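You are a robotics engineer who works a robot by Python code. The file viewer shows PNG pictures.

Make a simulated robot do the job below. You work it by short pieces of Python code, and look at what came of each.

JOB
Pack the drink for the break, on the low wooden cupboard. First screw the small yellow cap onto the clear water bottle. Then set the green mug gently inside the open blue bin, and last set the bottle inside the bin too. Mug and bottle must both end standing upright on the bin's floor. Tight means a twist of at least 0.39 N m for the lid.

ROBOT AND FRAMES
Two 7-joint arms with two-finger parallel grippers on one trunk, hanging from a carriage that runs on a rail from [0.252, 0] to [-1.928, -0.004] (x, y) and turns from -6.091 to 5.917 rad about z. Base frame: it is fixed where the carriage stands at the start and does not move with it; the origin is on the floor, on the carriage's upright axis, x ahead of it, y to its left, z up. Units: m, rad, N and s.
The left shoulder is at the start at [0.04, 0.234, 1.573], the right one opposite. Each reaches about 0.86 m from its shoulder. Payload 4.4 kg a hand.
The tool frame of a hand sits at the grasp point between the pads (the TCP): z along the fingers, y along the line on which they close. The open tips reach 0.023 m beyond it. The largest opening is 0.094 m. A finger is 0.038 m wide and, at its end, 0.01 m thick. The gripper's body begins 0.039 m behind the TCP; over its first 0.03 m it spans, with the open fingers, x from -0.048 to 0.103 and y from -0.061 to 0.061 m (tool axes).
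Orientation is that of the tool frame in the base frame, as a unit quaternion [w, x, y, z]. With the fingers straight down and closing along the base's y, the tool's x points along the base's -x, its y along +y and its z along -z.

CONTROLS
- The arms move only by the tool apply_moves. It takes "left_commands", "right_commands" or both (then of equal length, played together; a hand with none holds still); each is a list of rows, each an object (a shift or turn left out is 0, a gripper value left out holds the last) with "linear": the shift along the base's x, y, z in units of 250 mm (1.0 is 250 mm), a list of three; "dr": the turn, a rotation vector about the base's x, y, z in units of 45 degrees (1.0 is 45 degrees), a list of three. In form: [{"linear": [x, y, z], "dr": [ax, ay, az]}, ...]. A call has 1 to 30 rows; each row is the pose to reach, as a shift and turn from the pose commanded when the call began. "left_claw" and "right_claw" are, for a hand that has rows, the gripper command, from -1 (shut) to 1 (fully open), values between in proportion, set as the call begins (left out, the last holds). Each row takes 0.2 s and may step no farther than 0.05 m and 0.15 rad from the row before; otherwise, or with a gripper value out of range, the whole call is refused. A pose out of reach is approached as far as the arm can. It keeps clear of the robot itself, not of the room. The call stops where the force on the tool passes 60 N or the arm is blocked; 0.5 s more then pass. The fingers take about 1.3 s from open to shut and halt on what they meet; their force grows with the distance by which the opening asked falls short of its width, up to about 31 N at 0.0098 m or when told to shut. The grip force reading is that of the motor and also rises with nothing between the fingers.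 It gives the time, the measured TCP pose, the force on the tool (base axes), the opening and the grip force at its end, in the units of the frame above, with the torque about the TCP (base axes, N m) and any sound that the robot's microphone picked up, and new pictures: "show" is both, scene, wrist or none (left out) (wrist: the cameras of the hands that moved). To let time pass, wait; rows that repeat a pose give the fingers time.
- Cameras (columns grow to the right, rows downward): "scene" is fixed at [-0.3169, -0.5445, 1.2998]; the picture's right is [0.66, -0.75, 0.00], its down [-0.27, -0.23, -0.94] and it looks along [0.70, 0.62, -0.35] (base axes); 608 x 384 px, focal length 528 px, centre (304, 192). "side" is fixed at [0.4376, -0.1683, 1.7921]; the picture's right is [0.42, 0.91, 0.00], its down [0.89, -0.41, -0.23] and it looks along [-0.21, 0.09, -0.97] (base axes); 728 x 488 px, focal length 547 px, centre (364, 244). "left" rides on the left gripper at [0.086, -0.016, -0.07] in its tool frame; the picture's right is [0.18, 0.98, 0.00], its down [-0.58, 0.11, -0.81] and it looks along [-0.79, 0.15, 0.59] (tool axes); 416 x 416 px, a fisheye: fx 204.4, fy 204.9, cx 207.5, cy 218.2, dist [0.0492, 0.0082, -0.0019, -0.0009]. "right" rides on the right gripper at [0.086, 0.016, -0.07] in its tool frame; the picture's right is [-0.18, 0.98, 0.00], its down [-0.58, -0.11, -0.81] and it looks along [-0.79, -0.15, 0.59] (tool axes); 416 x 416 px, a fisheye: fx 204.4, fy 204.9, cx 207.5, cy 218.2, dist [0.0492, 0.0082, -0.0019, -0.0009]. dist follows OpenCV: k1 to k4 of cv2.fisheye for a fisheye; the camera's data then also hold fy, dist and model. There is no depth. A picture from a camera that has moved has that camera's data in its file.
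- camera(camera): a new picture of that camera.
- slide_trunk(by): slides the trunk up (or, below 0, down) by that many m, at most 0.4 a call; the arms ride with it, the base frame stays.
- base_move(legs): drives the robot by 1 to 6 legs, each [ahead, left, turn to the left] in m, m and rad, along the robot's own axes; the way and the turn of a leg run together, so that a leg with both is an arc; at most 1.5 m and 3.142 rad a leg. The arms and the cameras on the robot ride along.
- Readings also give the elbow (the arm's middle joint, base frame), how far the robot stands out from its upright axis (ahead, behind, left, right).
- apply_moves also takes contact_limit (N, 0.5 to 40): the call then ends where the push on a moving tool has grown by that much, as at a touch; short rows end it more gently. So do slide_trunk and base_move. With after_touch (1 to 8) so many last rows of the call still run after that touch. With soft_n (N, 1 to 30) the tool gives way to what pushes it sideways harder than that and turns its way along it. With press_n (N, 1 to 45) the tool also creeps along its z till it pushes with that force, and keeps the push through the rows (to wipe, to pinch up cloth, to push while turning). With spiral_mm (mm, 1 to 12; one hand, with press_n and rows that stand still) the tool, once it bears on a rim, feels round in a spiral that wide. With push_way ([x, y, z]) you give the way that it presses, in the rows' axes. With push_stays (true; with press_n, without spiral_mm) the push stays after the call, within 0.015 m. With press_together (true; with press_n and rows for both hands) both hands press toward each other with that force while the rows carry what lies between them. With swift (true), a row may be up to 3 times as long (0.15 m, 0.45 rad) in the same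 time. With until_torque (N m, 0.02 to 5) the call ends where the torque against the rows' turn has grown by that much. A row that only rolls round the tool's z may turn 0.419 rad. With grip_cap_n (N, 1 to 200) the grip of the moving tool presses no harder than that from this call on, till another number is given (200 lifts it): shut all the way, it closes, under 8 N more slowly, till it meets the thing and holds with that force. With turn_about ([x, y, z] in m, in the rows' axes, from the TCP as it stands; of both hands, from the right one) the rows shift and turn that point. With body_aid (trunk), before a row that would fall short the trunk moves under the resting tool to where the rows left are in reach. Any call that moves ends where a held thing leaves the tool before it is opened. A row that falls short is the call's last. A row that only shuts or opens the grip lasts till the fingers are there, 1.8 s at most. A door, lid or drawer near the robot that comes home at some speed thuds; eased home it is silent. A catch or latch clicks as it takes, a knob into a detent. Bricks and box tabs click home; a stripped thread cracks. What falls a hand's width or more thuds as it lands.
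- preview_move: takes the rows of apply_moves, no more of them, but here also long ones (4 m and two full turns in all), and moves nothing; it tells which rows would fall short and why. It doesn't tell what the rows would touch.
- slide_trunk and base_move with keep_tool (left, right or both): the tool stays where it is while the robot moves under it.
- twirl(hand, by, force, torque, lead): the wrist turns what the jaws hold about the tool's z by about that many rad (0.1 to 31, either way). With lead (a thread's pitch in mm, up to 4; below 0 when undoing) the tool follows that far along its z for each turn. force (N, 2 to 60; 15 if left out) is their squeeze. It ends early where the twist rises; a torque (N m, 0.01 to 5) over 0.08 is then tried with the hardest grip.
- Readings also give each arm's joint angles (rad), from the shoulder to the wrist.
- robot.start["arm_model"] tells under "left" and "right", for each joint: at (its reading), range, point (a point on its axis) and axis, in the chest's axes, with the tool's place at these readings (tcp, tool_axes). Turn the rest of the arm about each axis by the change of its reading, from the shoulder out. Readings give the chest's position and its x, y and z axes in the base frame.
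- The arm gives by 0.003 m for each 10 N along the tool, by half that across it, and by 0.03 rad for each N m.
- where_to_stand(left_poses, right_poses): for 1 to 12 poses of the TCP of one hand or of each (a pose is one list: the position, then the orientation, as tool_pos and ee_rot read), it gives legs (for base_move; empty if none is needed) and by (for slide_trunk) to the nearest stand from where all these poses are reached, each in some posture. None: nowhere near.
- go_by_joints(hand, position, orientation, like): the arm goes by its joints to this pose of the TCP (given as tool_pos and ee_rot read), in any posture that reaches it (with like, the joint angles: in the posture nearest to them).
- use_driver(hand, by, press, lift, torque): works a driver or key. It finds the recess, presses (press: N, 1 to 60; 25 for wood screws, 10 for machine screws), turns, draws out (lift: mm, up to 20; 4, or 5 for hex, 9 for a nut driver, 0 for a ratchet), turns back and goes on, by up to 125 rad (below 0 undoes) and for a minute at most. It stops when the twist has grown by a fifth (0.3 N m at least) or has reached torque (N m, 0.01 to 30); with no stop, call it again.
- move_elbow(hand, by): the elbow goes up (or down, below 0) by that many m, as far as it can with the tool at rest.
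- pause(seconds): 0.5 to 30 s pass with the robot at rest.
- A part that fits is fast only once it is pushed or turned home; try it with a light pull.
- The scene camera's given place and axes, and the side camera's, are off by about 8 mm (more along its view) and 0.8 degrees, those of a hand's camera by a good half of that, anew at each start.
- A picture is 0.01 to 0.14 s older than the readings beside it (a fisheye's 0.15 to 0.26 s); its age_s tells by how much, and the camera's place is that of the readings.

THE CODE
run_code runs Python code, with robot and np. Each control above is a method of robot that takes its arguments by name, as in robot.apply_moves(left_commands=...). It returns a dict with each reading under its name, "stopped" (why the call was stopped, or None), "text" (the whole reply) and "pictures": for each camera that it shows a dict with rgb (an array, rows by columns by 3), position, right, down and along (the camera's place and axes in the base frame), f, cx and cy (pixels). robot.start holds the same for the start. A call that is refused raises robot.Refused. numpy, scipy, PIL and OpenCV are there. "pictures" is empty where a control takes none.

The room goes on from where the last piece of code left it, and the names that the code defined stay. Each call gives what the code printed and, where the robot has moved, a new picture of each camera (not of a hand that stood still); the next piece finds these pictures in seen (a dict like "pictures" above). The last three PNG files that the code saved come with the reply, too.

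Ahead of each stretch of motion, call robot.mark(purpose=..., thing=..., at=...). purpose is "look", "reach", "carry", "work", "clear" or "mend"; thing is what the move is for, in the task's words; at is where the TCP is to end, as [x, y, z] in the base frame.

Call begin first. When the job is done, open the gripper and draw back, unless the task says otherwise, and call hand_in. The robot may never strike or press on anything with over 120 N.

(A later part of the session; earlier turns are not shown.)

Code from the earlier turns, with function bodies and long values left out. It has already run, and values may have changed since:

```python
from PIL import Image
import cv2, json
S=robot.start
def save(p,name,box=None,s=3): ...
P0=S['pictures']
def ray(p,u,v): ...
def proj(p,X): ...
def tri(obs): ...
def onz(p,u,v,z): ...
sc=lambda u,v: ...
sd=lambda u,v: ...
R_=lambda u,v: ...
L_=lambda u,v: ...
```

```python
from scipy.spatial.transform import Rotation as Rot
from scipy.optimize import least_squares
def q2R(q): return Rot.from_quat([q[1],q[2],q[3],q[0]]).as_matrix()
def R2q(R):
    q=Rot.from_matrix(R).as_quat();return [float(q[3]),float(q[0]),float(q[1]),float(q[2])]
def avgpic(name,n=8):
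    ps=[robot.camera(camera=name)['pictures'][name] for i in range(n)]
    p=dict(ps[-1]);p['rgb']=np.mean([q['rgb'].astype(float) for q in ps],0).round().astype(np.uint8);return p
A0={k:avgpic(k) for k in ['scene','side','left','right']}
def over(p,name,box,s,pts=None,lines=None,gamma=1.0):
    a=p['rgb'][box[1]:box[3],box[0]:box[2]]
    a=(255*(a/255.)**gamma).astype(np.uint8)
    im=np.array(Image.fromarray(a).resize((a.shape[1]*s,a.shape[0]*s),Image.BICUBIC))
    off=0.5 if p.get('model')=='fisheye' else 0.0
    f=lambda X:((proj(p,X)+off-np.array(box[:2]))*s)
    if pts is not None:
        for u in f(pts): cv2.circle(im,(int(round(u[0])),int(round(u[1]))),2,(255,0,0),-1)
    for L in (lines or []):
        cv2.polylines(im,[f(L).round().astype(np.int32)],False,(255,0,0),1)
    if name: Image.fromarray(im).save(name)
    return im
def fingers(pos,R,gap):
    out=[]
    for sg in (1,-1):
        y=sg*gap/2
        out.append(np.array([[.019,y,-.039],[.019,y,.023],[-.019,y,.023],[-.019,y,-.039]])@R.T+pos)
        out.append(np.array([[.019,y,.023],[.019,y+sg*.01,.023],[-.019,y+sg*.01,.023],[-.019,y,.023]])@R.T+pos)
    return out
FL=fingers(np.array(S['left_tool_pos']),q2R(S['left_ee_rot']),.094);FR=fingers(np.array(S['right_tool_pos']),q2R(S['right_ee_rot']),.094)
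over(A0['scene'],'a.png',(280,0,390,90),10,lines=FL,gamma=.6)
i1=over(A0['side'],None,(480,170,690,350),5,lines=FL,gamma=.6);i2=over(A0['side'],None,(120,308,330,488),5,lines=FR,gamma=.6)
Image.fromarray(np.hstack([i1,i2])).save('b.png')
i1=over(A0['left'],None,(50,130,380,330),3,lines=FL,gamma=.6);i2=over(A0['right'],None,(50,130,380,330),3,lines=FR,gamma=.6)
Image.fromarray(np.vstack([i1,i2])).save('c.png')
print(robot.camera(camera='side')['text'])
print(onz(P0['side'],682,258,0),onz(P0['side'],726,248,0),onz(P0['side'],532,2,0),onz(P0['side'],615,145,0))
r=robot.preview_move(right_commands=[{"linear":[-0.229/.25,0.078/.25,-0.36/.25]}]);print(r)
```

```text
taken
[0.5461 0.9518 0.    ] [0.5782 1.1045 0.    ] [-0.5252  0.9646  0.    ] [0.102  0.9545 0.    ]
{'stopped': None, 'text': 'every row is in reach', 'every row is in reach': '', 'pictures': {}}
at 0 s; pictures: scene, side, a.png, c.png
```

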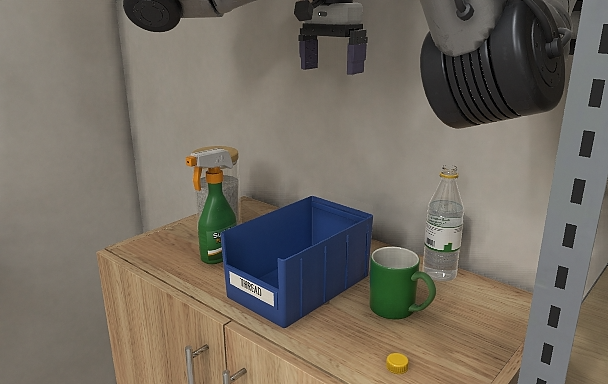

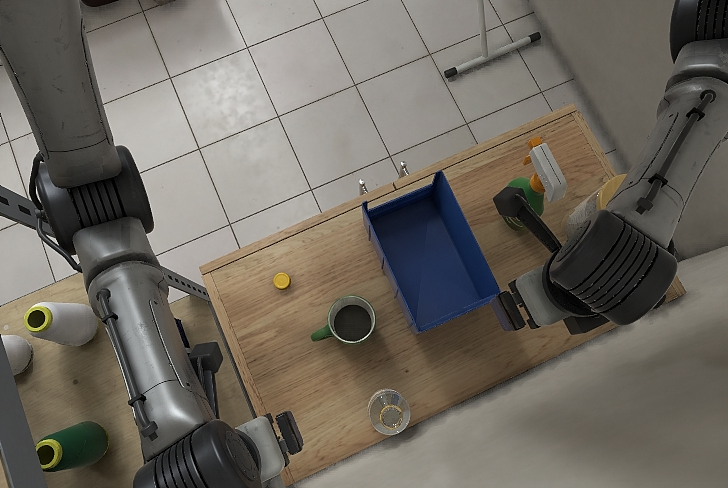

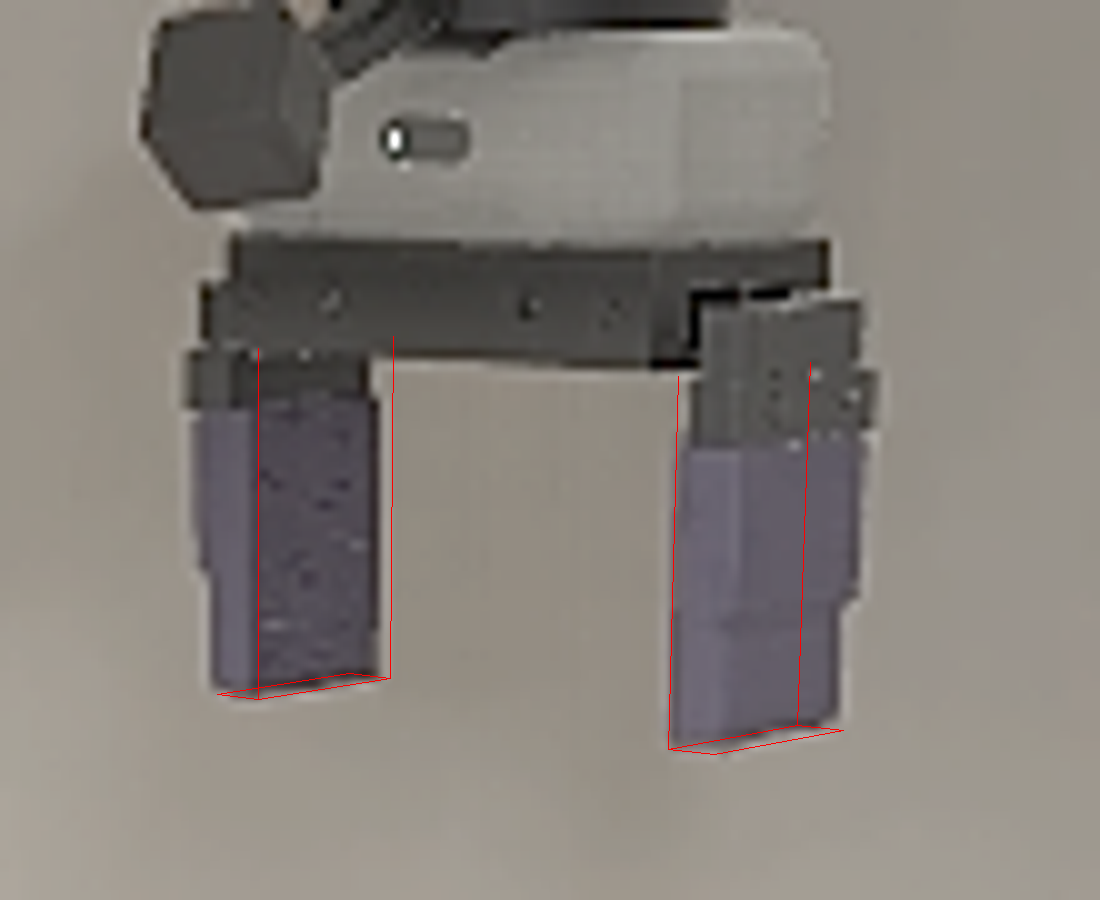

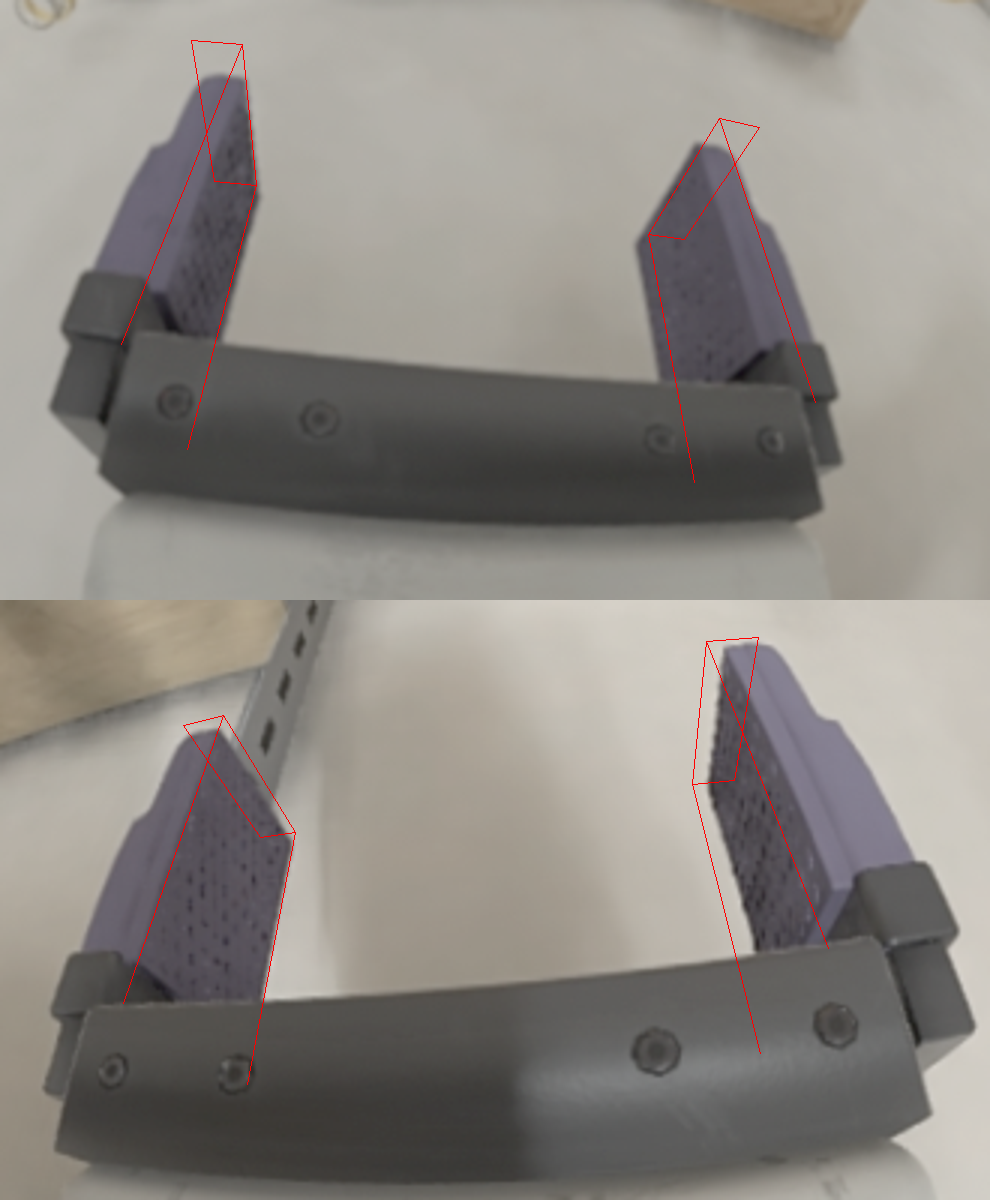

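View /workdir/runs/start0/b.png

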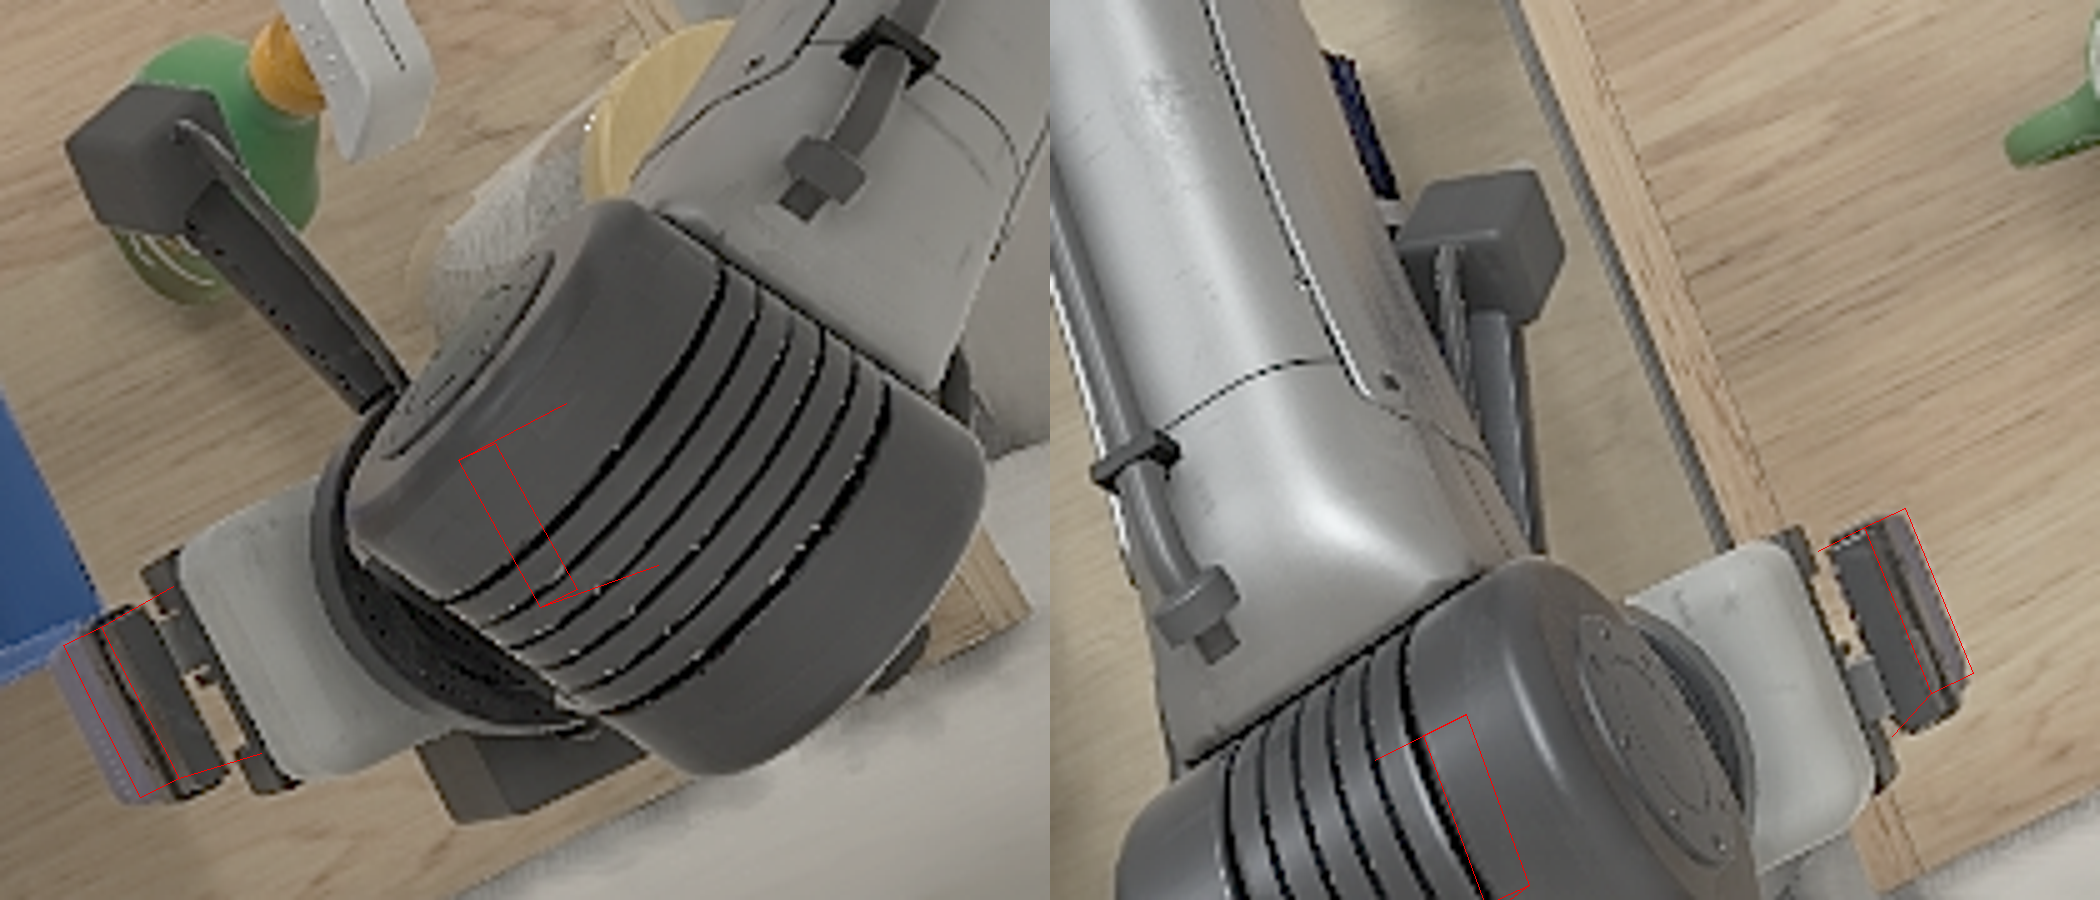

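```python
over(A0['side'],'d.png',(600,200,728,330),8,gamma=.6)
over(A0['scene'],'e.png',(90,0,290,270),4,gamma=.8)
for uv in [(121,60),(130,150),(140,225)]:
    o,d=ray(P0['scene'],*uv);print([(o+d*(y-o[1])/d[1]).round(3) for y in (0.95,1.0)])
# plane sweep for the wall
def rect(p,x,ys,zs):
    Y,Z=np.meshgrid(ys,zs);X=np.c_[np.full(Y.size,x),Y.ravel(),Z.ravel()]
    uv=proj(p,X)-(0 if p.get('model')=='fisheye' else .5)
    return cv2.remap(p['rgb'],uv[:,0].reshape(Y.shape).astype(np.float32),uv[:,1].reshape(Y.shape).astype(np.float32),cv2.INTER_LINEAR)
ys=np.arange(.45,-.45,-.002);zs=np.arange(1.2,.7,-.002)
rows=[]
for k in ['scene','left','right','side']:
    rows.append(np.hstack([rect(A0[k],x,ys,zs) for x in (.565,.585,.605)]))
Image.fromarray(np.vstack(rows)).save('f.png')
```

```text
[array([0.546, 0.95 , 1.108]), array([0.575, 1.   , 1.101])]
[array([0.54 , 0.95 , 0.826]), array([0.568, 1.   , 0.81 ])]
[array([0.543, 0.95 , 0.562]), array([0.572, 1.   , 0.537])]
at 0 s; pictures: d.png, e.png, f.png
```

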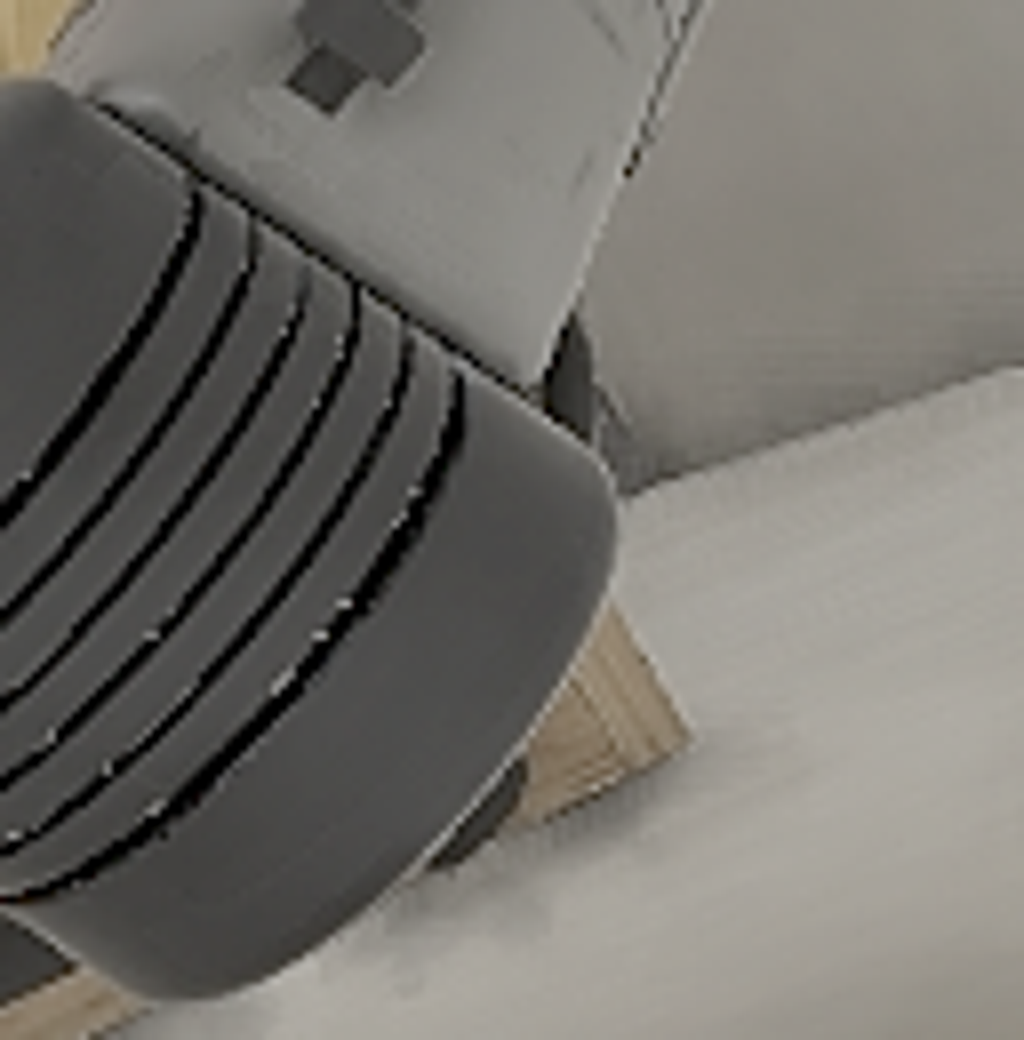

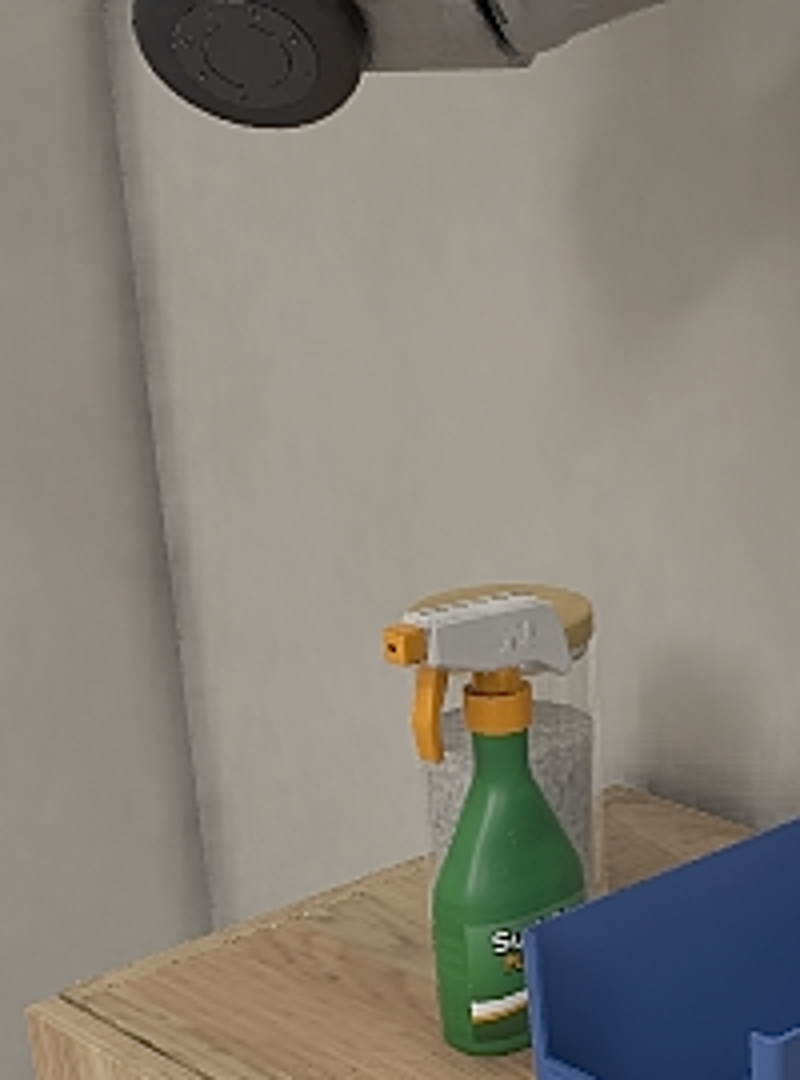

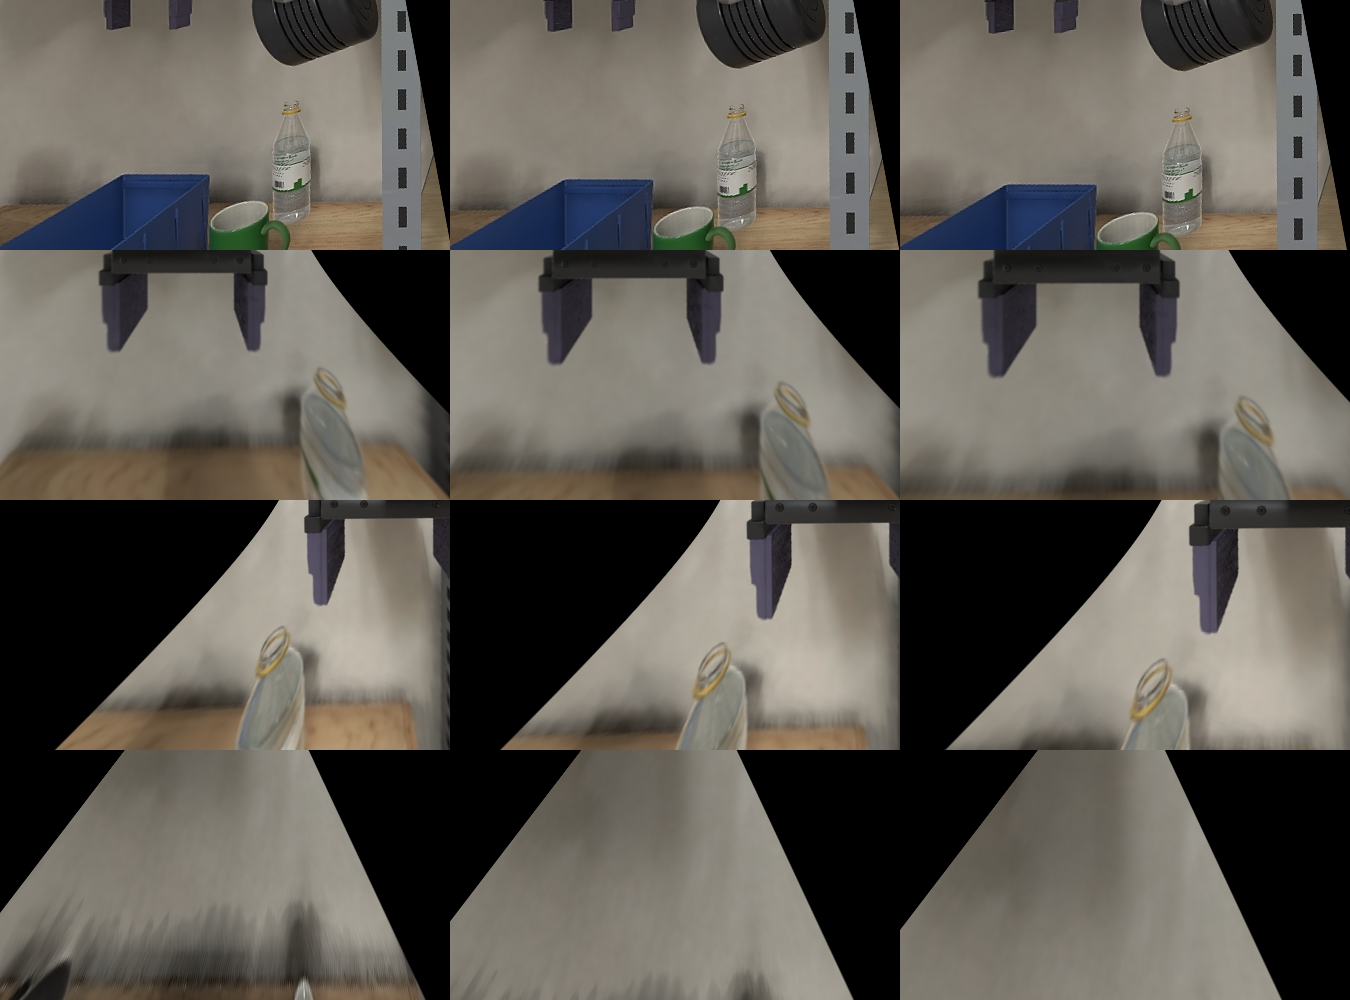

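```python
AM=S['arm_model']
def fk(h,q,ch=(np.zeros(3),np.eye(3))):
    m=AM[h];R=np.eye(3);t=np.zeros(3);pts=[];ax=[]
    for i in range(7):
        p=np.array(m['point'][i]);a=np.array(m['axis'][i]);a=a/np.linalg.norm(a)
        pts.append(R@p+t);ax.append(R@a)
        Ri=cv2.Rodrigues(a*(q[i]-m['at'][i]))[0]
        t=R@(p-Ri@p)+t;R=R@Ri
    c,C=ch
    return C@(R@np.array(m['tcp'])+t)+c, C@R@np.array(m['tool_axes']).T, np.array(pts)@C.T+c, np.array(ax)@C.T
Rz=lambda a:Rot.from_rotvec([0,0,a]).as_matrix()
def chest(x=0,yaw=0,d=0): return (np.array([x,0,1.5727-d]),Rz(yaw))
def rv(R): return cv2.Rodrigues(np.ascontiguousarray(R))[0].ravel()
def ik(h,pos,R,q0,ch,it=80,marg=0.03):
    q=np.array(q0,float);lo,hi=np.array(AM[h]['range']).T;lo=lo+marg;hi=hi-marg
    for i in range(it):
        p,Rt,pts,ax=fk(h,q,ch)
        e=np.r_[pos-p,0.3*Rot.from_matrix(R@Rt.T).as_rotvec()]
        if np.linalg.norm(e)<1e-4: break
        J=np.vstack([np.cross(ax,p-pts).T,0.3*ax.T])
        free=np.ones(7)
        for k in range(3):
            Jf=J*free;dq=Jf.T@np.linalg.solve(Jf@Jf.T+1e-4*np.eye(6),e)
            bad=((q<=lo)&(dq<0))|((q>=hi)&(dq>0))
            if not bad.any(): break
            free[bad]=0
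        q=np.clip(q+dq*min(1,0.3/(np.abs(dq).max()+1e-9)),lo,hi)
    return q,np.linalg.norm(e)
RD=np.diag([-1.,1,-1])
def down(yaw): return Rz(np.radians(yaw))@RD
def sideR(h,pitch,top=False):
    R=Rz(np.radians(h))@Rot.from_rotvec([0,-np.radians(90-pitch),0]).as_matrix()@RD
    return R@Rz(np.pi) if top else R
np.set_printoptions(precision=3,suppress=True,linewidth=170)
rng=np.random.default_rng(0)
def sols(h,pos,R,ch,n=30):
    lo,hi=np.array(AM[h]['range']).T;out=[]
    for i in range(n):
        q0=np.clip(np.array(AM[h]['at'])+rng.normal(size=7)*.8,lo+.05,hi-.05)
        q,e=ik(h,np.array(pos),R,q0,ch)
        if e<1e-3: out.append((q,fk(h,q,ch)[2][3]))
    return sorted(out,key=lambda s:s[1][1])
for yaw,d in [(0,.2),(0,.25),(-.2,.15),(-.3,.12),(-.3,.16),(-.4,.12),(-.4,.16),(-.5,.12)]:
    ch=chest(0,yaw,d)
    s=sols('left',[.232,-.238,.826],down(-30),ch,12)
    print(yaw,d,'L cap',len(s),s[:1],s[-1:])
    s=sols('right',[.506,-.163,.915],sideR(40,20),ch,12)
    print('     R bottle',len(s),s[:1],s[-1:])
def vl(p,uvs):
    ds=[ray(p,*uv)[1][:2] for uv in uvs];return [np.degrees(np.arctan2(d[1],d[0])).round(1) for d in ds]
print(vl(P0['scene'],[(519,383),(577,0)]),vl(P0['scene'],[(566,383),(607,140)]))
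print(vl(P0['side'],[(0,186),(207,286)]),vl(P0['side'],[(0,216),(208,301)]))
```

```text
0 0.2 L cap 12 [(array([ 0.641, -0.371, -1.83 ,  1.042,  0.743, -1.301,  1.128]), array([0.236, 0.07 , 1.097]))] [(array([ 0.48 , -0.35 , -1.596,  1.042,  0.496, -1.402,  0.983]), array([0.197, 0.077, 1.07 ]))]
     R bottle 11 [(array([ 0.274,  0.663, -0.88 ,  1.601,  0.57 , -0.084,  0.084]), array([ 0.143, -0.446,  1.08 ]))] [(array([ 0.087, -0.349,  0.503,  1.601,  0.87 , -1.184, -1.491]), array([ 0.098, -0.12 ,  1.019]))]
0 0.25 L cap 10 [(array([ 0.223, -0.371, -1.217,  1.222,  0.085, -1.644,  0.724]), array([0.125, 0.071, 0.995]))] [(array([ 0.676, -0.335, -1.755,  1.222,  0.731, -1.447,  1.17 ]), array([0.251, 0.082, 1.051]))]
     R bottle 12 [(array([ 0.953,  0.841, -1.81 ,  1.755,  2.151,  0.456, -0.997]), array([ 0.258, -0.493,  1.159]))] [(array([ 0.03 , -0.241,  0.32 ,  1.755,  0.875, -1.141, -1.244]), array([ 0.08 , -0.154,  0.958]))]
-0.2 0.15 L cap 11 [(array([ 0.845, -0.371, -2.217,  0.965,  1.117, -0.971,  1.382]), array([0.291, 0.018, 1.183]))] [(array([ 0.395, -0.267, -1.395,  0.966,  0.355, -1.314,  0.973]), array([0.198, 0.068, 1.099]))]
     R bottle 11 [(array([ 0.684,  0.491, -1.513,  1.266,  1.139,  0.203, -0.247]), array([ 0.178, -0.427,  1.156]))] [(array([ 0.177, -0.354,  0.388,  1.266,  0.896, -1.09 , -1.675]), array([ 0.105, -0.139,  1.078]))]
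-0.3 0.12 L cap 12 [(array([ 0.86 , -0.371, -2.358,  0.892,  1.24 , -0.837,  1.438]), array([ 0.294, -0.009,  1.213]))] [(array([ 0.361, -0.243, -1.297,  0.893,  0.3  , -1.239,  0.97 ]), array([0.2  , 0.058, 1.122]))]
     R bottle 10 [(array([ 0.724,  0.32 , -1.614,  1.031,  0.755,  0.289,  0.159]), array([ 0.173, -0.391,  1.178]))] [(array([ 0.255, -0.361,  0.374,  1.031,  0.92 , -1.038, -1.816]), array([ 0.117, -0.154,  1.117]))]
-0.3 0.16 L cap 12 [(array([ 0.958, -0.325, -2.295,  1.092,  1.186, -0.915,  1.543]), array([ 0.326, -0.004,  1.196]))] [(array([ 0.387, -0.184, -1.33 ,  1.092,  0.338, -1.377,  1.028]), array([0.216, 0.075, 1.08 ]))]
     R bottle 9 [(array([ 0.861,  0.386, -1.784,  1.217,  1.32 ,  0.287, -0.262]), array([ 0.191, -0.423,  1.174]))] [(array([ 0.18 , -0.12 , -0.119,  1.217,  1.146, -0.835, -1.469]), array([ 0.076, -0.218,  1.053]))]
-0.4 0.12 L cap 12 [(array([ 0.687, -0.167, -1.888,  0.982,  0.826, -1.063,  1.375]), array([0.298, 0.029, 1.165]))] [(array([ 0.289, -0.193, -1.124,  0.982,  0.186, -1.284,  0.949]), array([0.196, 0.064, 1.109]))]
     R bottle 9 [(array([ 0.823,  0.187, -1.825,  0.915,  0.853,  0.369,  0.202]), array([ 0.177, -0.373,  1.193]))] [(array([ 0.285, -0.185, -0.135,  0.915,  1.262, -0.811, -1.718]), array([ 0.097, -0.216,  1.109]))]
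-0.4 0.16 L cap 10 [(array([ 1.061, -0.316, -2.427,  1.168,  1.277, -0.799,  1.697]), array([ 0.346, -0.039,  1.221]))] [(array([ 0.3  , -0.141, -1.155,  1.168,  0.221, -1.423,  0.992]), array([0.208, 0.079, 1.066]))]
     R bottle 10 [(array([ 0.896,  0.265, -1.84 ,  1.117,  1.118,  0.286, -0.036]), array([ 0.179, -0.405,  1.175]))] [(array([ 0.232, -0.19 , -0.142,  1.118,  1.121, -0.865, -1.526]), array([ 0.08 , -0.207,  1.063]))]
-0.5 0.12 L cap 12 [(array([ 0.795, -0.118, -2.045,  1.067,  0.945, -0.98 ,  1.551]), array([0.335, 0.002, 1.185]))] [(array([ 0.291, -0.113, -1.116,  1.067,  0.22 , -1.304,  1.025]), array([0.218, 0.068, 1.103]))]
     R bottle 10 [(array([ 0.791,  0.064, -1.754,  0.774,  0.447,  0.383,  0.517]), array([ 0.157, -0.345,  1.185]))] [(array([ 0.353, -0.367,  0.153,  0.775,  1.003, -0.943, -1.867]), array([ 0.117, -0.183,  1.134]))]
[np.float64(14.5), np.float64(15.3)] [np.float64(9.7), np.float64(10.6)]
[np.float64(-140.9), np.float64(-142.3)] [np.float64(-137.1), np.float64(-138.1)]
at 0 s; pictures: none, as the robot has not moved
```

```python
def circ(c,r,n=40):
    t=np.linspace(0,2*np.pi,n);return np.c_[c[0]+r*np.cos(t),c[1]+r*np.sin(t),np.full(n,c[2])]
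print('nozzle',tri([sc(42,106),(P0['side'],535,141)]),'head back',tri([sc(185,76),(P0['side'],558,182)]))
print('jar lid',tri([sc(142,85),(P0['left'],1125/3,306/3)]))
print('bin bottom near right', [onz(*sc(420,791),z) for z in (.795,.8,.805)])
print('bin low wall',tri([sc(185,540),sd(728,138)]),tri([sc(395,638),sd(472,240)]))
B=[.5105,-.158];M=[.3563,-.1525];C=[.232,-.238]
Ls=[circ(B+[z],r) for z,r in [(.80,.029),(.85,.031),(.94,.031),(.998,.0165),(1.015,.013)]]+[circ(M+[z],.041) for z in (.80,.896)]+[circ(C+[z],.0155) for z in (.80,.8145)]
over(A0['scene'],'a.png',(355,150,485,384),6,lines=Ls)
over(A0['scene'],'b.png',(410,155,480,290),10)
cur=np.array(S['left_tool_pos'])
for d in (.15,.17,.19,.21,.25):
    for yaw in (0,-40):
        t=np.array([.232,-.238,.826+d])
        print(d,yaw,robot.preview_move(left_commands=[{"linear":list((t-cur)/.25),"dr":[0,0,yaw/45]}])['text'])
print(robot.where_to_stand(left_poses=[[.232,-.238,.826]+R2q(down(0)),[.468,-.14,1.03]+R2q(down(0))],right_poses=[[.506,-.163,.912]+R2q(sideR(40,15))])['text'])
```

```text
nozzle (array([0.235, 0.21 , 1.021]), [0.0024, 0.0024]) head back (array([0.311, 0.205, 1.022]), [0.0021, 0.0021])
jar lid (array([0.385, 0.32 , 0.975]), [0.0049, 0.0049])
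bin bottom near right [array([ 0.201, -0.049,  0.795]), array([ 0.196, -0.054,  0.8  ]), array([ 0.191, -0.059,  0.805])]
bin low wall (array([0.193, 0.077, 0.866]), [0.0011, 0.0011]) (array([ 0.19 , -0.047,  0.87 ]), [0.0001, 0.0001])
0.15 0 left hand would fall short: row 1 (row 1: the arm would meet the robot's body; short by 0.048 m and 0.0 rad; the last pose is in reach with the trunk moved by -0.15 m; with body_aid the robot looks for a place from which the rows are in reach)
0.15 -40 left hand would fall short: row 1 (row 1: the arm would meet the robot's body; short by 0.048 m and 0.07 rad; the last pose is in reach with the trunk moved by -0.15 m; with body_aid the robot looks for a place from which the rows are in reach)
0.17 0 left hand would fall short: row 1 (row 1: the arm would meet the robot's body; short by 0.047 m and 0.0 rad; the last pose is in reach with the trunk moved by -0.1 m; with body_aid the robot looks for a place from which the rows are in reach)
0.17 -40 left hand would fall short: row 1 (row 1: the arm would meet the robot's body; short by 0.047 m and 0.07 rad; the last pose is in reach with the trunk moved by -0.1 m; with body_aid the robot looks for a place from which the rows are in reach)
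0.19 0 left hand would fall short: row 1 (row 1: the arm would meet the robot's body; short by 0.033 m and 0.0 rad; the last pose is in reach with the trunk moved by -0.1 m; with body_aid the robot looks for a place from which the rows are in reach)
0.19 -40 left hand would fall short: row 1 (row 1: the arm would meet the robot's body; short by 0.033 m and 0.052 rad; the last pose is in reach with the trunk moved by -0.1 m; with body_aid the robot looks for a place from which the rows are in reach)
0.21 0 left hand would fall short: row 1 (row 1: the arm would meet the robot's body; short by 0.025 m and 0.0 rad; the last pose is in reach with the trunk moved by -0.1 m; with body_aid the robot looks for a place from which the rows are in reach)
0.21 -40 left hand would fall short: row 1 (row 1: the arm would meet the robot's body; short by 0.025 m and 0.052 rad; the last pose is in reach with the trunk moved by -0.05 m; with body_aid the robot looks for a place from which the rows are in reach)
0.25 0 left hand would fall short: row 1 (row 1: the arm would meet the robot's body; short by 0.012 m and 0.0 rad; the last pose is in reach with the trunk moved by -0.05 m; with body_aid the robot looks for a place from which the rows are in reach)
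0.25 -40 left hand would fall short: row 1 (row 1: the arm would meet the robot's body; short by 0.01 m and 0.017 rad; the last pose is in reach with the trunk moved by -0.05 m; with body_aid the robot looks for a place from which the rows are in reach)
legs: []
by: -0.4
at 0 s; pictures: scene, side, a.png, b.png
```

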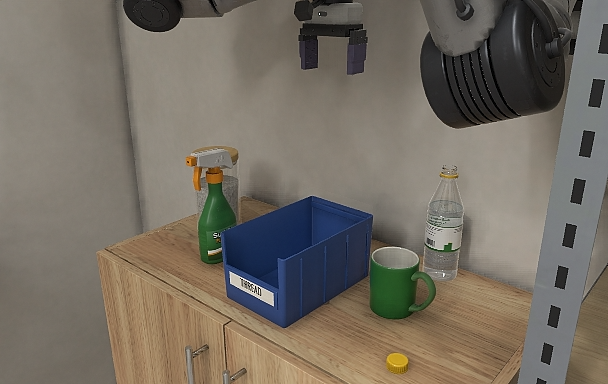

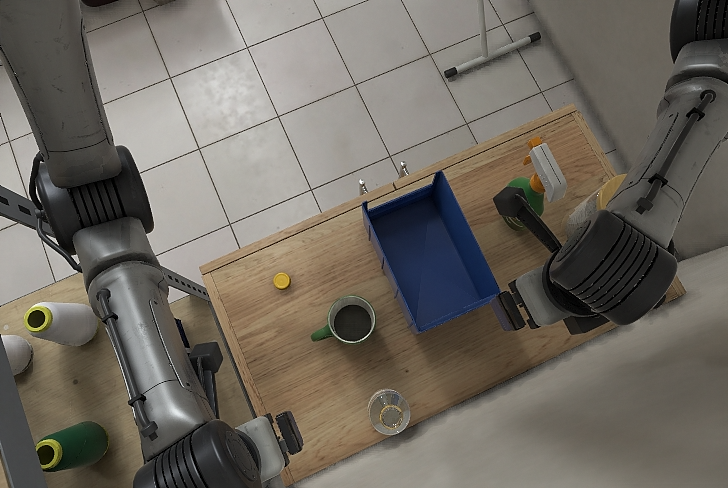

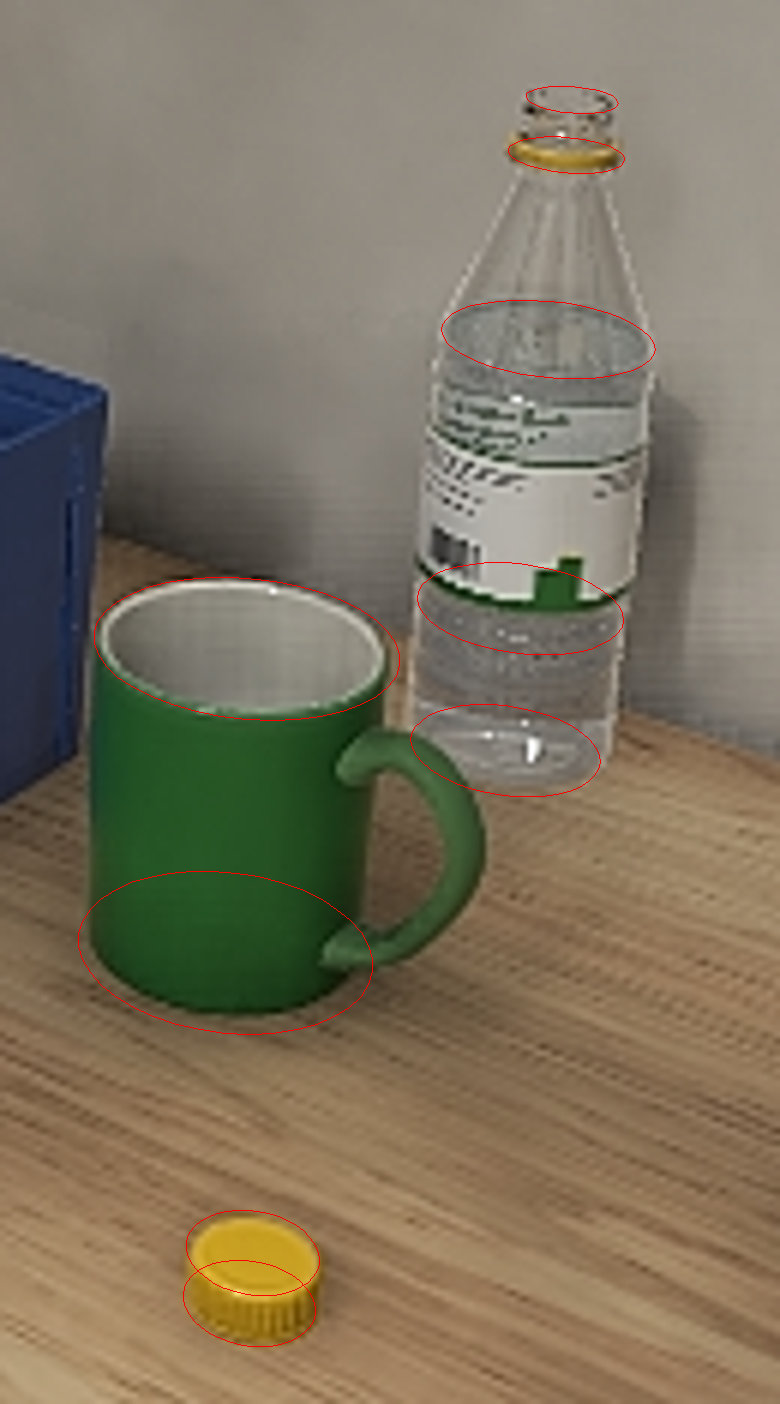

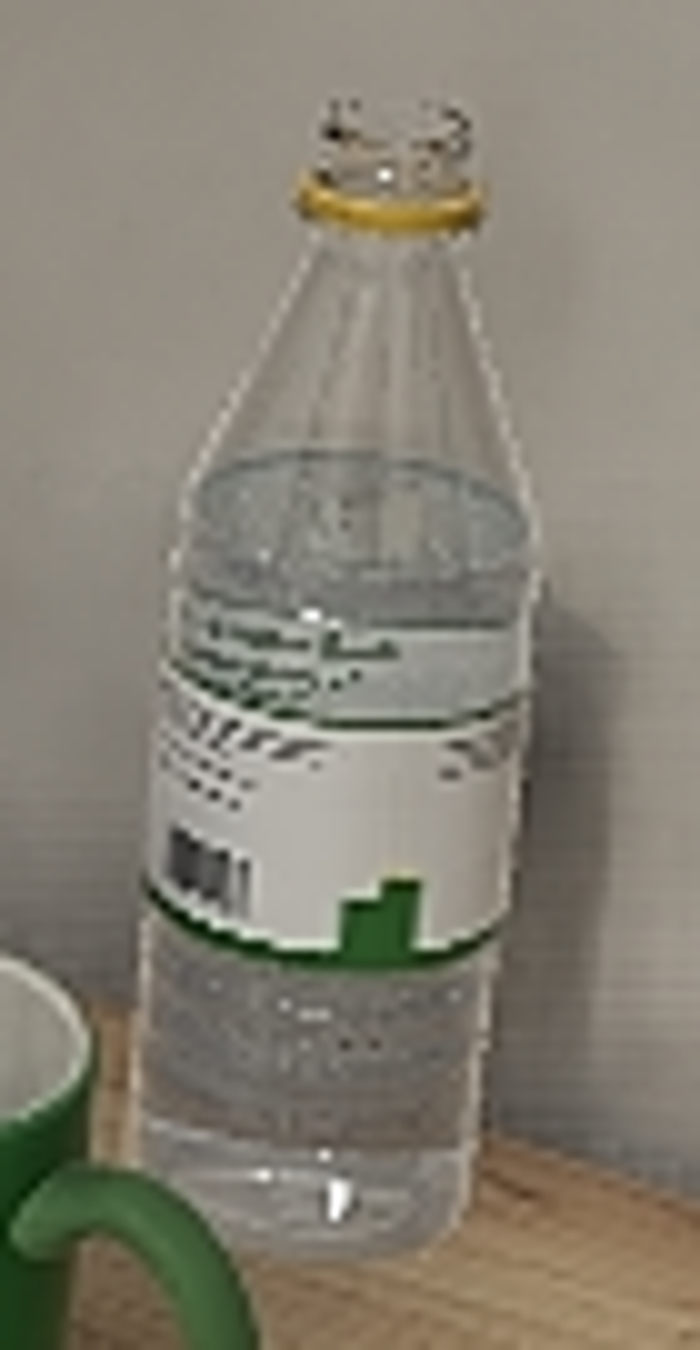

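```python
st=S
def row(h,pos,R,base=None):
    p0,R0=base if base else (np.array(st[h+'_tool_pos']),q2R(st[h+'_ee_rot']))
    return {"linear":[float(v) for v in (np.array(pos)-p0)/.25],"dr":[float(v) for v in Rot.from_matrix(R@R0.T).as_rotvec()/(np.pi/4)]}
Z={"linear":[0,0,0]}
d=.19
for rp,RR in [([.46,-.55,1.18],down(0)),([.45,-.33,1.30],sideR(20,50)),([.48,-.2,1.3],sideR(40,15)),([.49,-.33,1.22],sideR(0,70))]:
    print(rp,robot.preview_move(left_commands=[Z,row('left',[.232,-.238,.826+d],down(0))],right_commands=[row('right',rp,RR)]*2)['text'])
for y in (-.18,-.2,-.22):
  for x in (.232,.3):
    print(x,y,robot.preview_move(left_commands=[row('left',[x,y,.826+d],down(0))])['text'])
for d in (.12,.16,.2):
    print(d,robot.preview_move(left_commands=[row('left',[.4,.05,1.1+d],down(0)),row('left',[.468,-.14,1.1+d],down(0)),row('left',[.468,-.14,1.022+d],down(0))],right_commands=[row('right',[.465,-.147,.912+d],sideR(68,15))]*3)['text'])
```

```text
[0.46, -0.55, 1.18] left hand would fall short: row 2 (row 2: the arm would meet the robot's body; short by 0.033 m and 0.0 rad; the last pose is in reach with the trunk moved by -0.1 m; with body_aid the robot looks for a place from which the rows are in reach)
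[0.45, -0.33, 1.3] left hand would fall short: row 2 (row 2: the arm would meet the robot's body; short by 0.034 m and 0.0 rad; the last pose is in reach with the trunk moved by -0.1 m; with body_aid the robot looks for a place from which the rows are in reach)
[0.48, -0.2, 1.3] left hand would fall short: row 2 (row 2: the arm would meet the robot's body; short by 0.033 m and 0.0 rad; the last pose is in reach with the trunk moved by -0.1 m; with body_aid the robot looks for a place from which the rows are in reach)
[0.49, -0.33, 1.22] left hand would fall short: row 2 (row 2: the arm would meet the robot's body; short by 0.034 m and 0.0 rad; the last pose is in reach with the trunk moved by -0.1 m; with body_aid the robot looks for a place from which the rows are in reach)
0.232 -0.18 every row is in reach
0.3 -0.18 every row is in reach
0.232 -0.2 every row is in reach
0.3 -0.2 every row is in reach
0.232 -0.22 left hand would fall short: row 1 (row 1: the arm would meet the robot's body; short by 0.012 m and 0.0 rad; the last pose is in reach with the trunk moved by -0.05 m; with body_aid the robot looks for a place from which the rows are in reach)
0.3 -0.22 left hand would fall short: row 1 (row 1: the arm would meet the robot's body; short by 0.011 m and 0.0 rad; the last pose is in reach with the trunk moved by -0.05 m; with body_aid the robot looks for a place from which the rows are in reach)
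0.12 every row is in reach
0.16 every row is in reach
0.2 every row is in reach
at 0 s; pictures: scene, side
```

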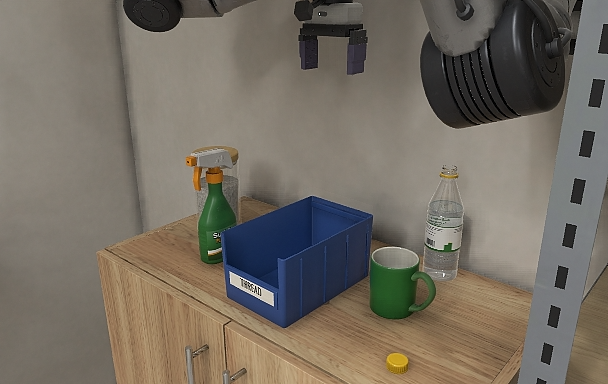

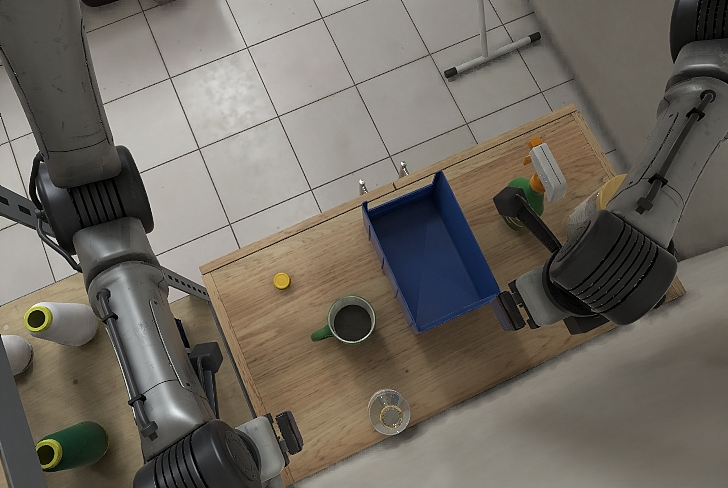

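```python
def toch(p,R,psi,d): return Rz(-psi)@np.array(p)+[0,0,d],Rz(-psi)@R
for psi in (-.25,-.3,-.35,-.4):
    for d in (.10,.12,.14,.16):
        rows=[row('left',*toch([.232,-.238,z],down(np.degrees(psi)),psi,d)) for z in (.89,.826)]
        a=robot.preview_move(left_commands=rows)['text']
        rows=[row('right',*toch([.506,-.163,z],sideR(40,15),psi,d)) for z in (1.0,.91)]
        b=robot.preview_move(right_commands=rows)['text']
        print(psi,d,'|',a[:110],'|',b[:110])
```

```text
-0.25 0.1 | left hand would fall short: row 2 (row 2: the arm would meet the robot's body; short by 0.022 m and 0.0 rad; t | every row is in reach
-0.25 0.12 | left hand would fall short: row 2 (row 2: the arm would meet the robot's body; short by 0.011 m and 0.0 rad; t | every row is in reach
-0.25 0.14 | every row is in reach | every row is in reach
-0.25 0.16 | every row is in reach | every row is in reach
-0.3 0.1 | left hand would fall short: row 2 (row 2: the arm would meet the robot's body; short by 0.011 m and 0.0 rad; t | every row is in reach
-0.3 0.12 | every row is in reach | every row is in reach
-0.3 0.14 | every row is in reach | every row is in reach
-0.3 0.16 | every row is in reach | every row is in reach
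-0.35 0.1 | every row is in reach | every row is in reach
-0.35 0.12 | every row is in reach | every row is in reach
-0.35 0.14 | every row is in reach | every row is in reach
-0.35 0.16 | every row is in reach | every row is in reach
-0.4 0.1 | every row is in reach | every row is in reach
-0.4 0.12 | every row is in reach | every row is in reach
-0.4 0.14 | every row is in reach | every row is in reach
-0.4 0.16 | every row is in reach | every row is in reach
at 0 s; pictures: scene, side
```

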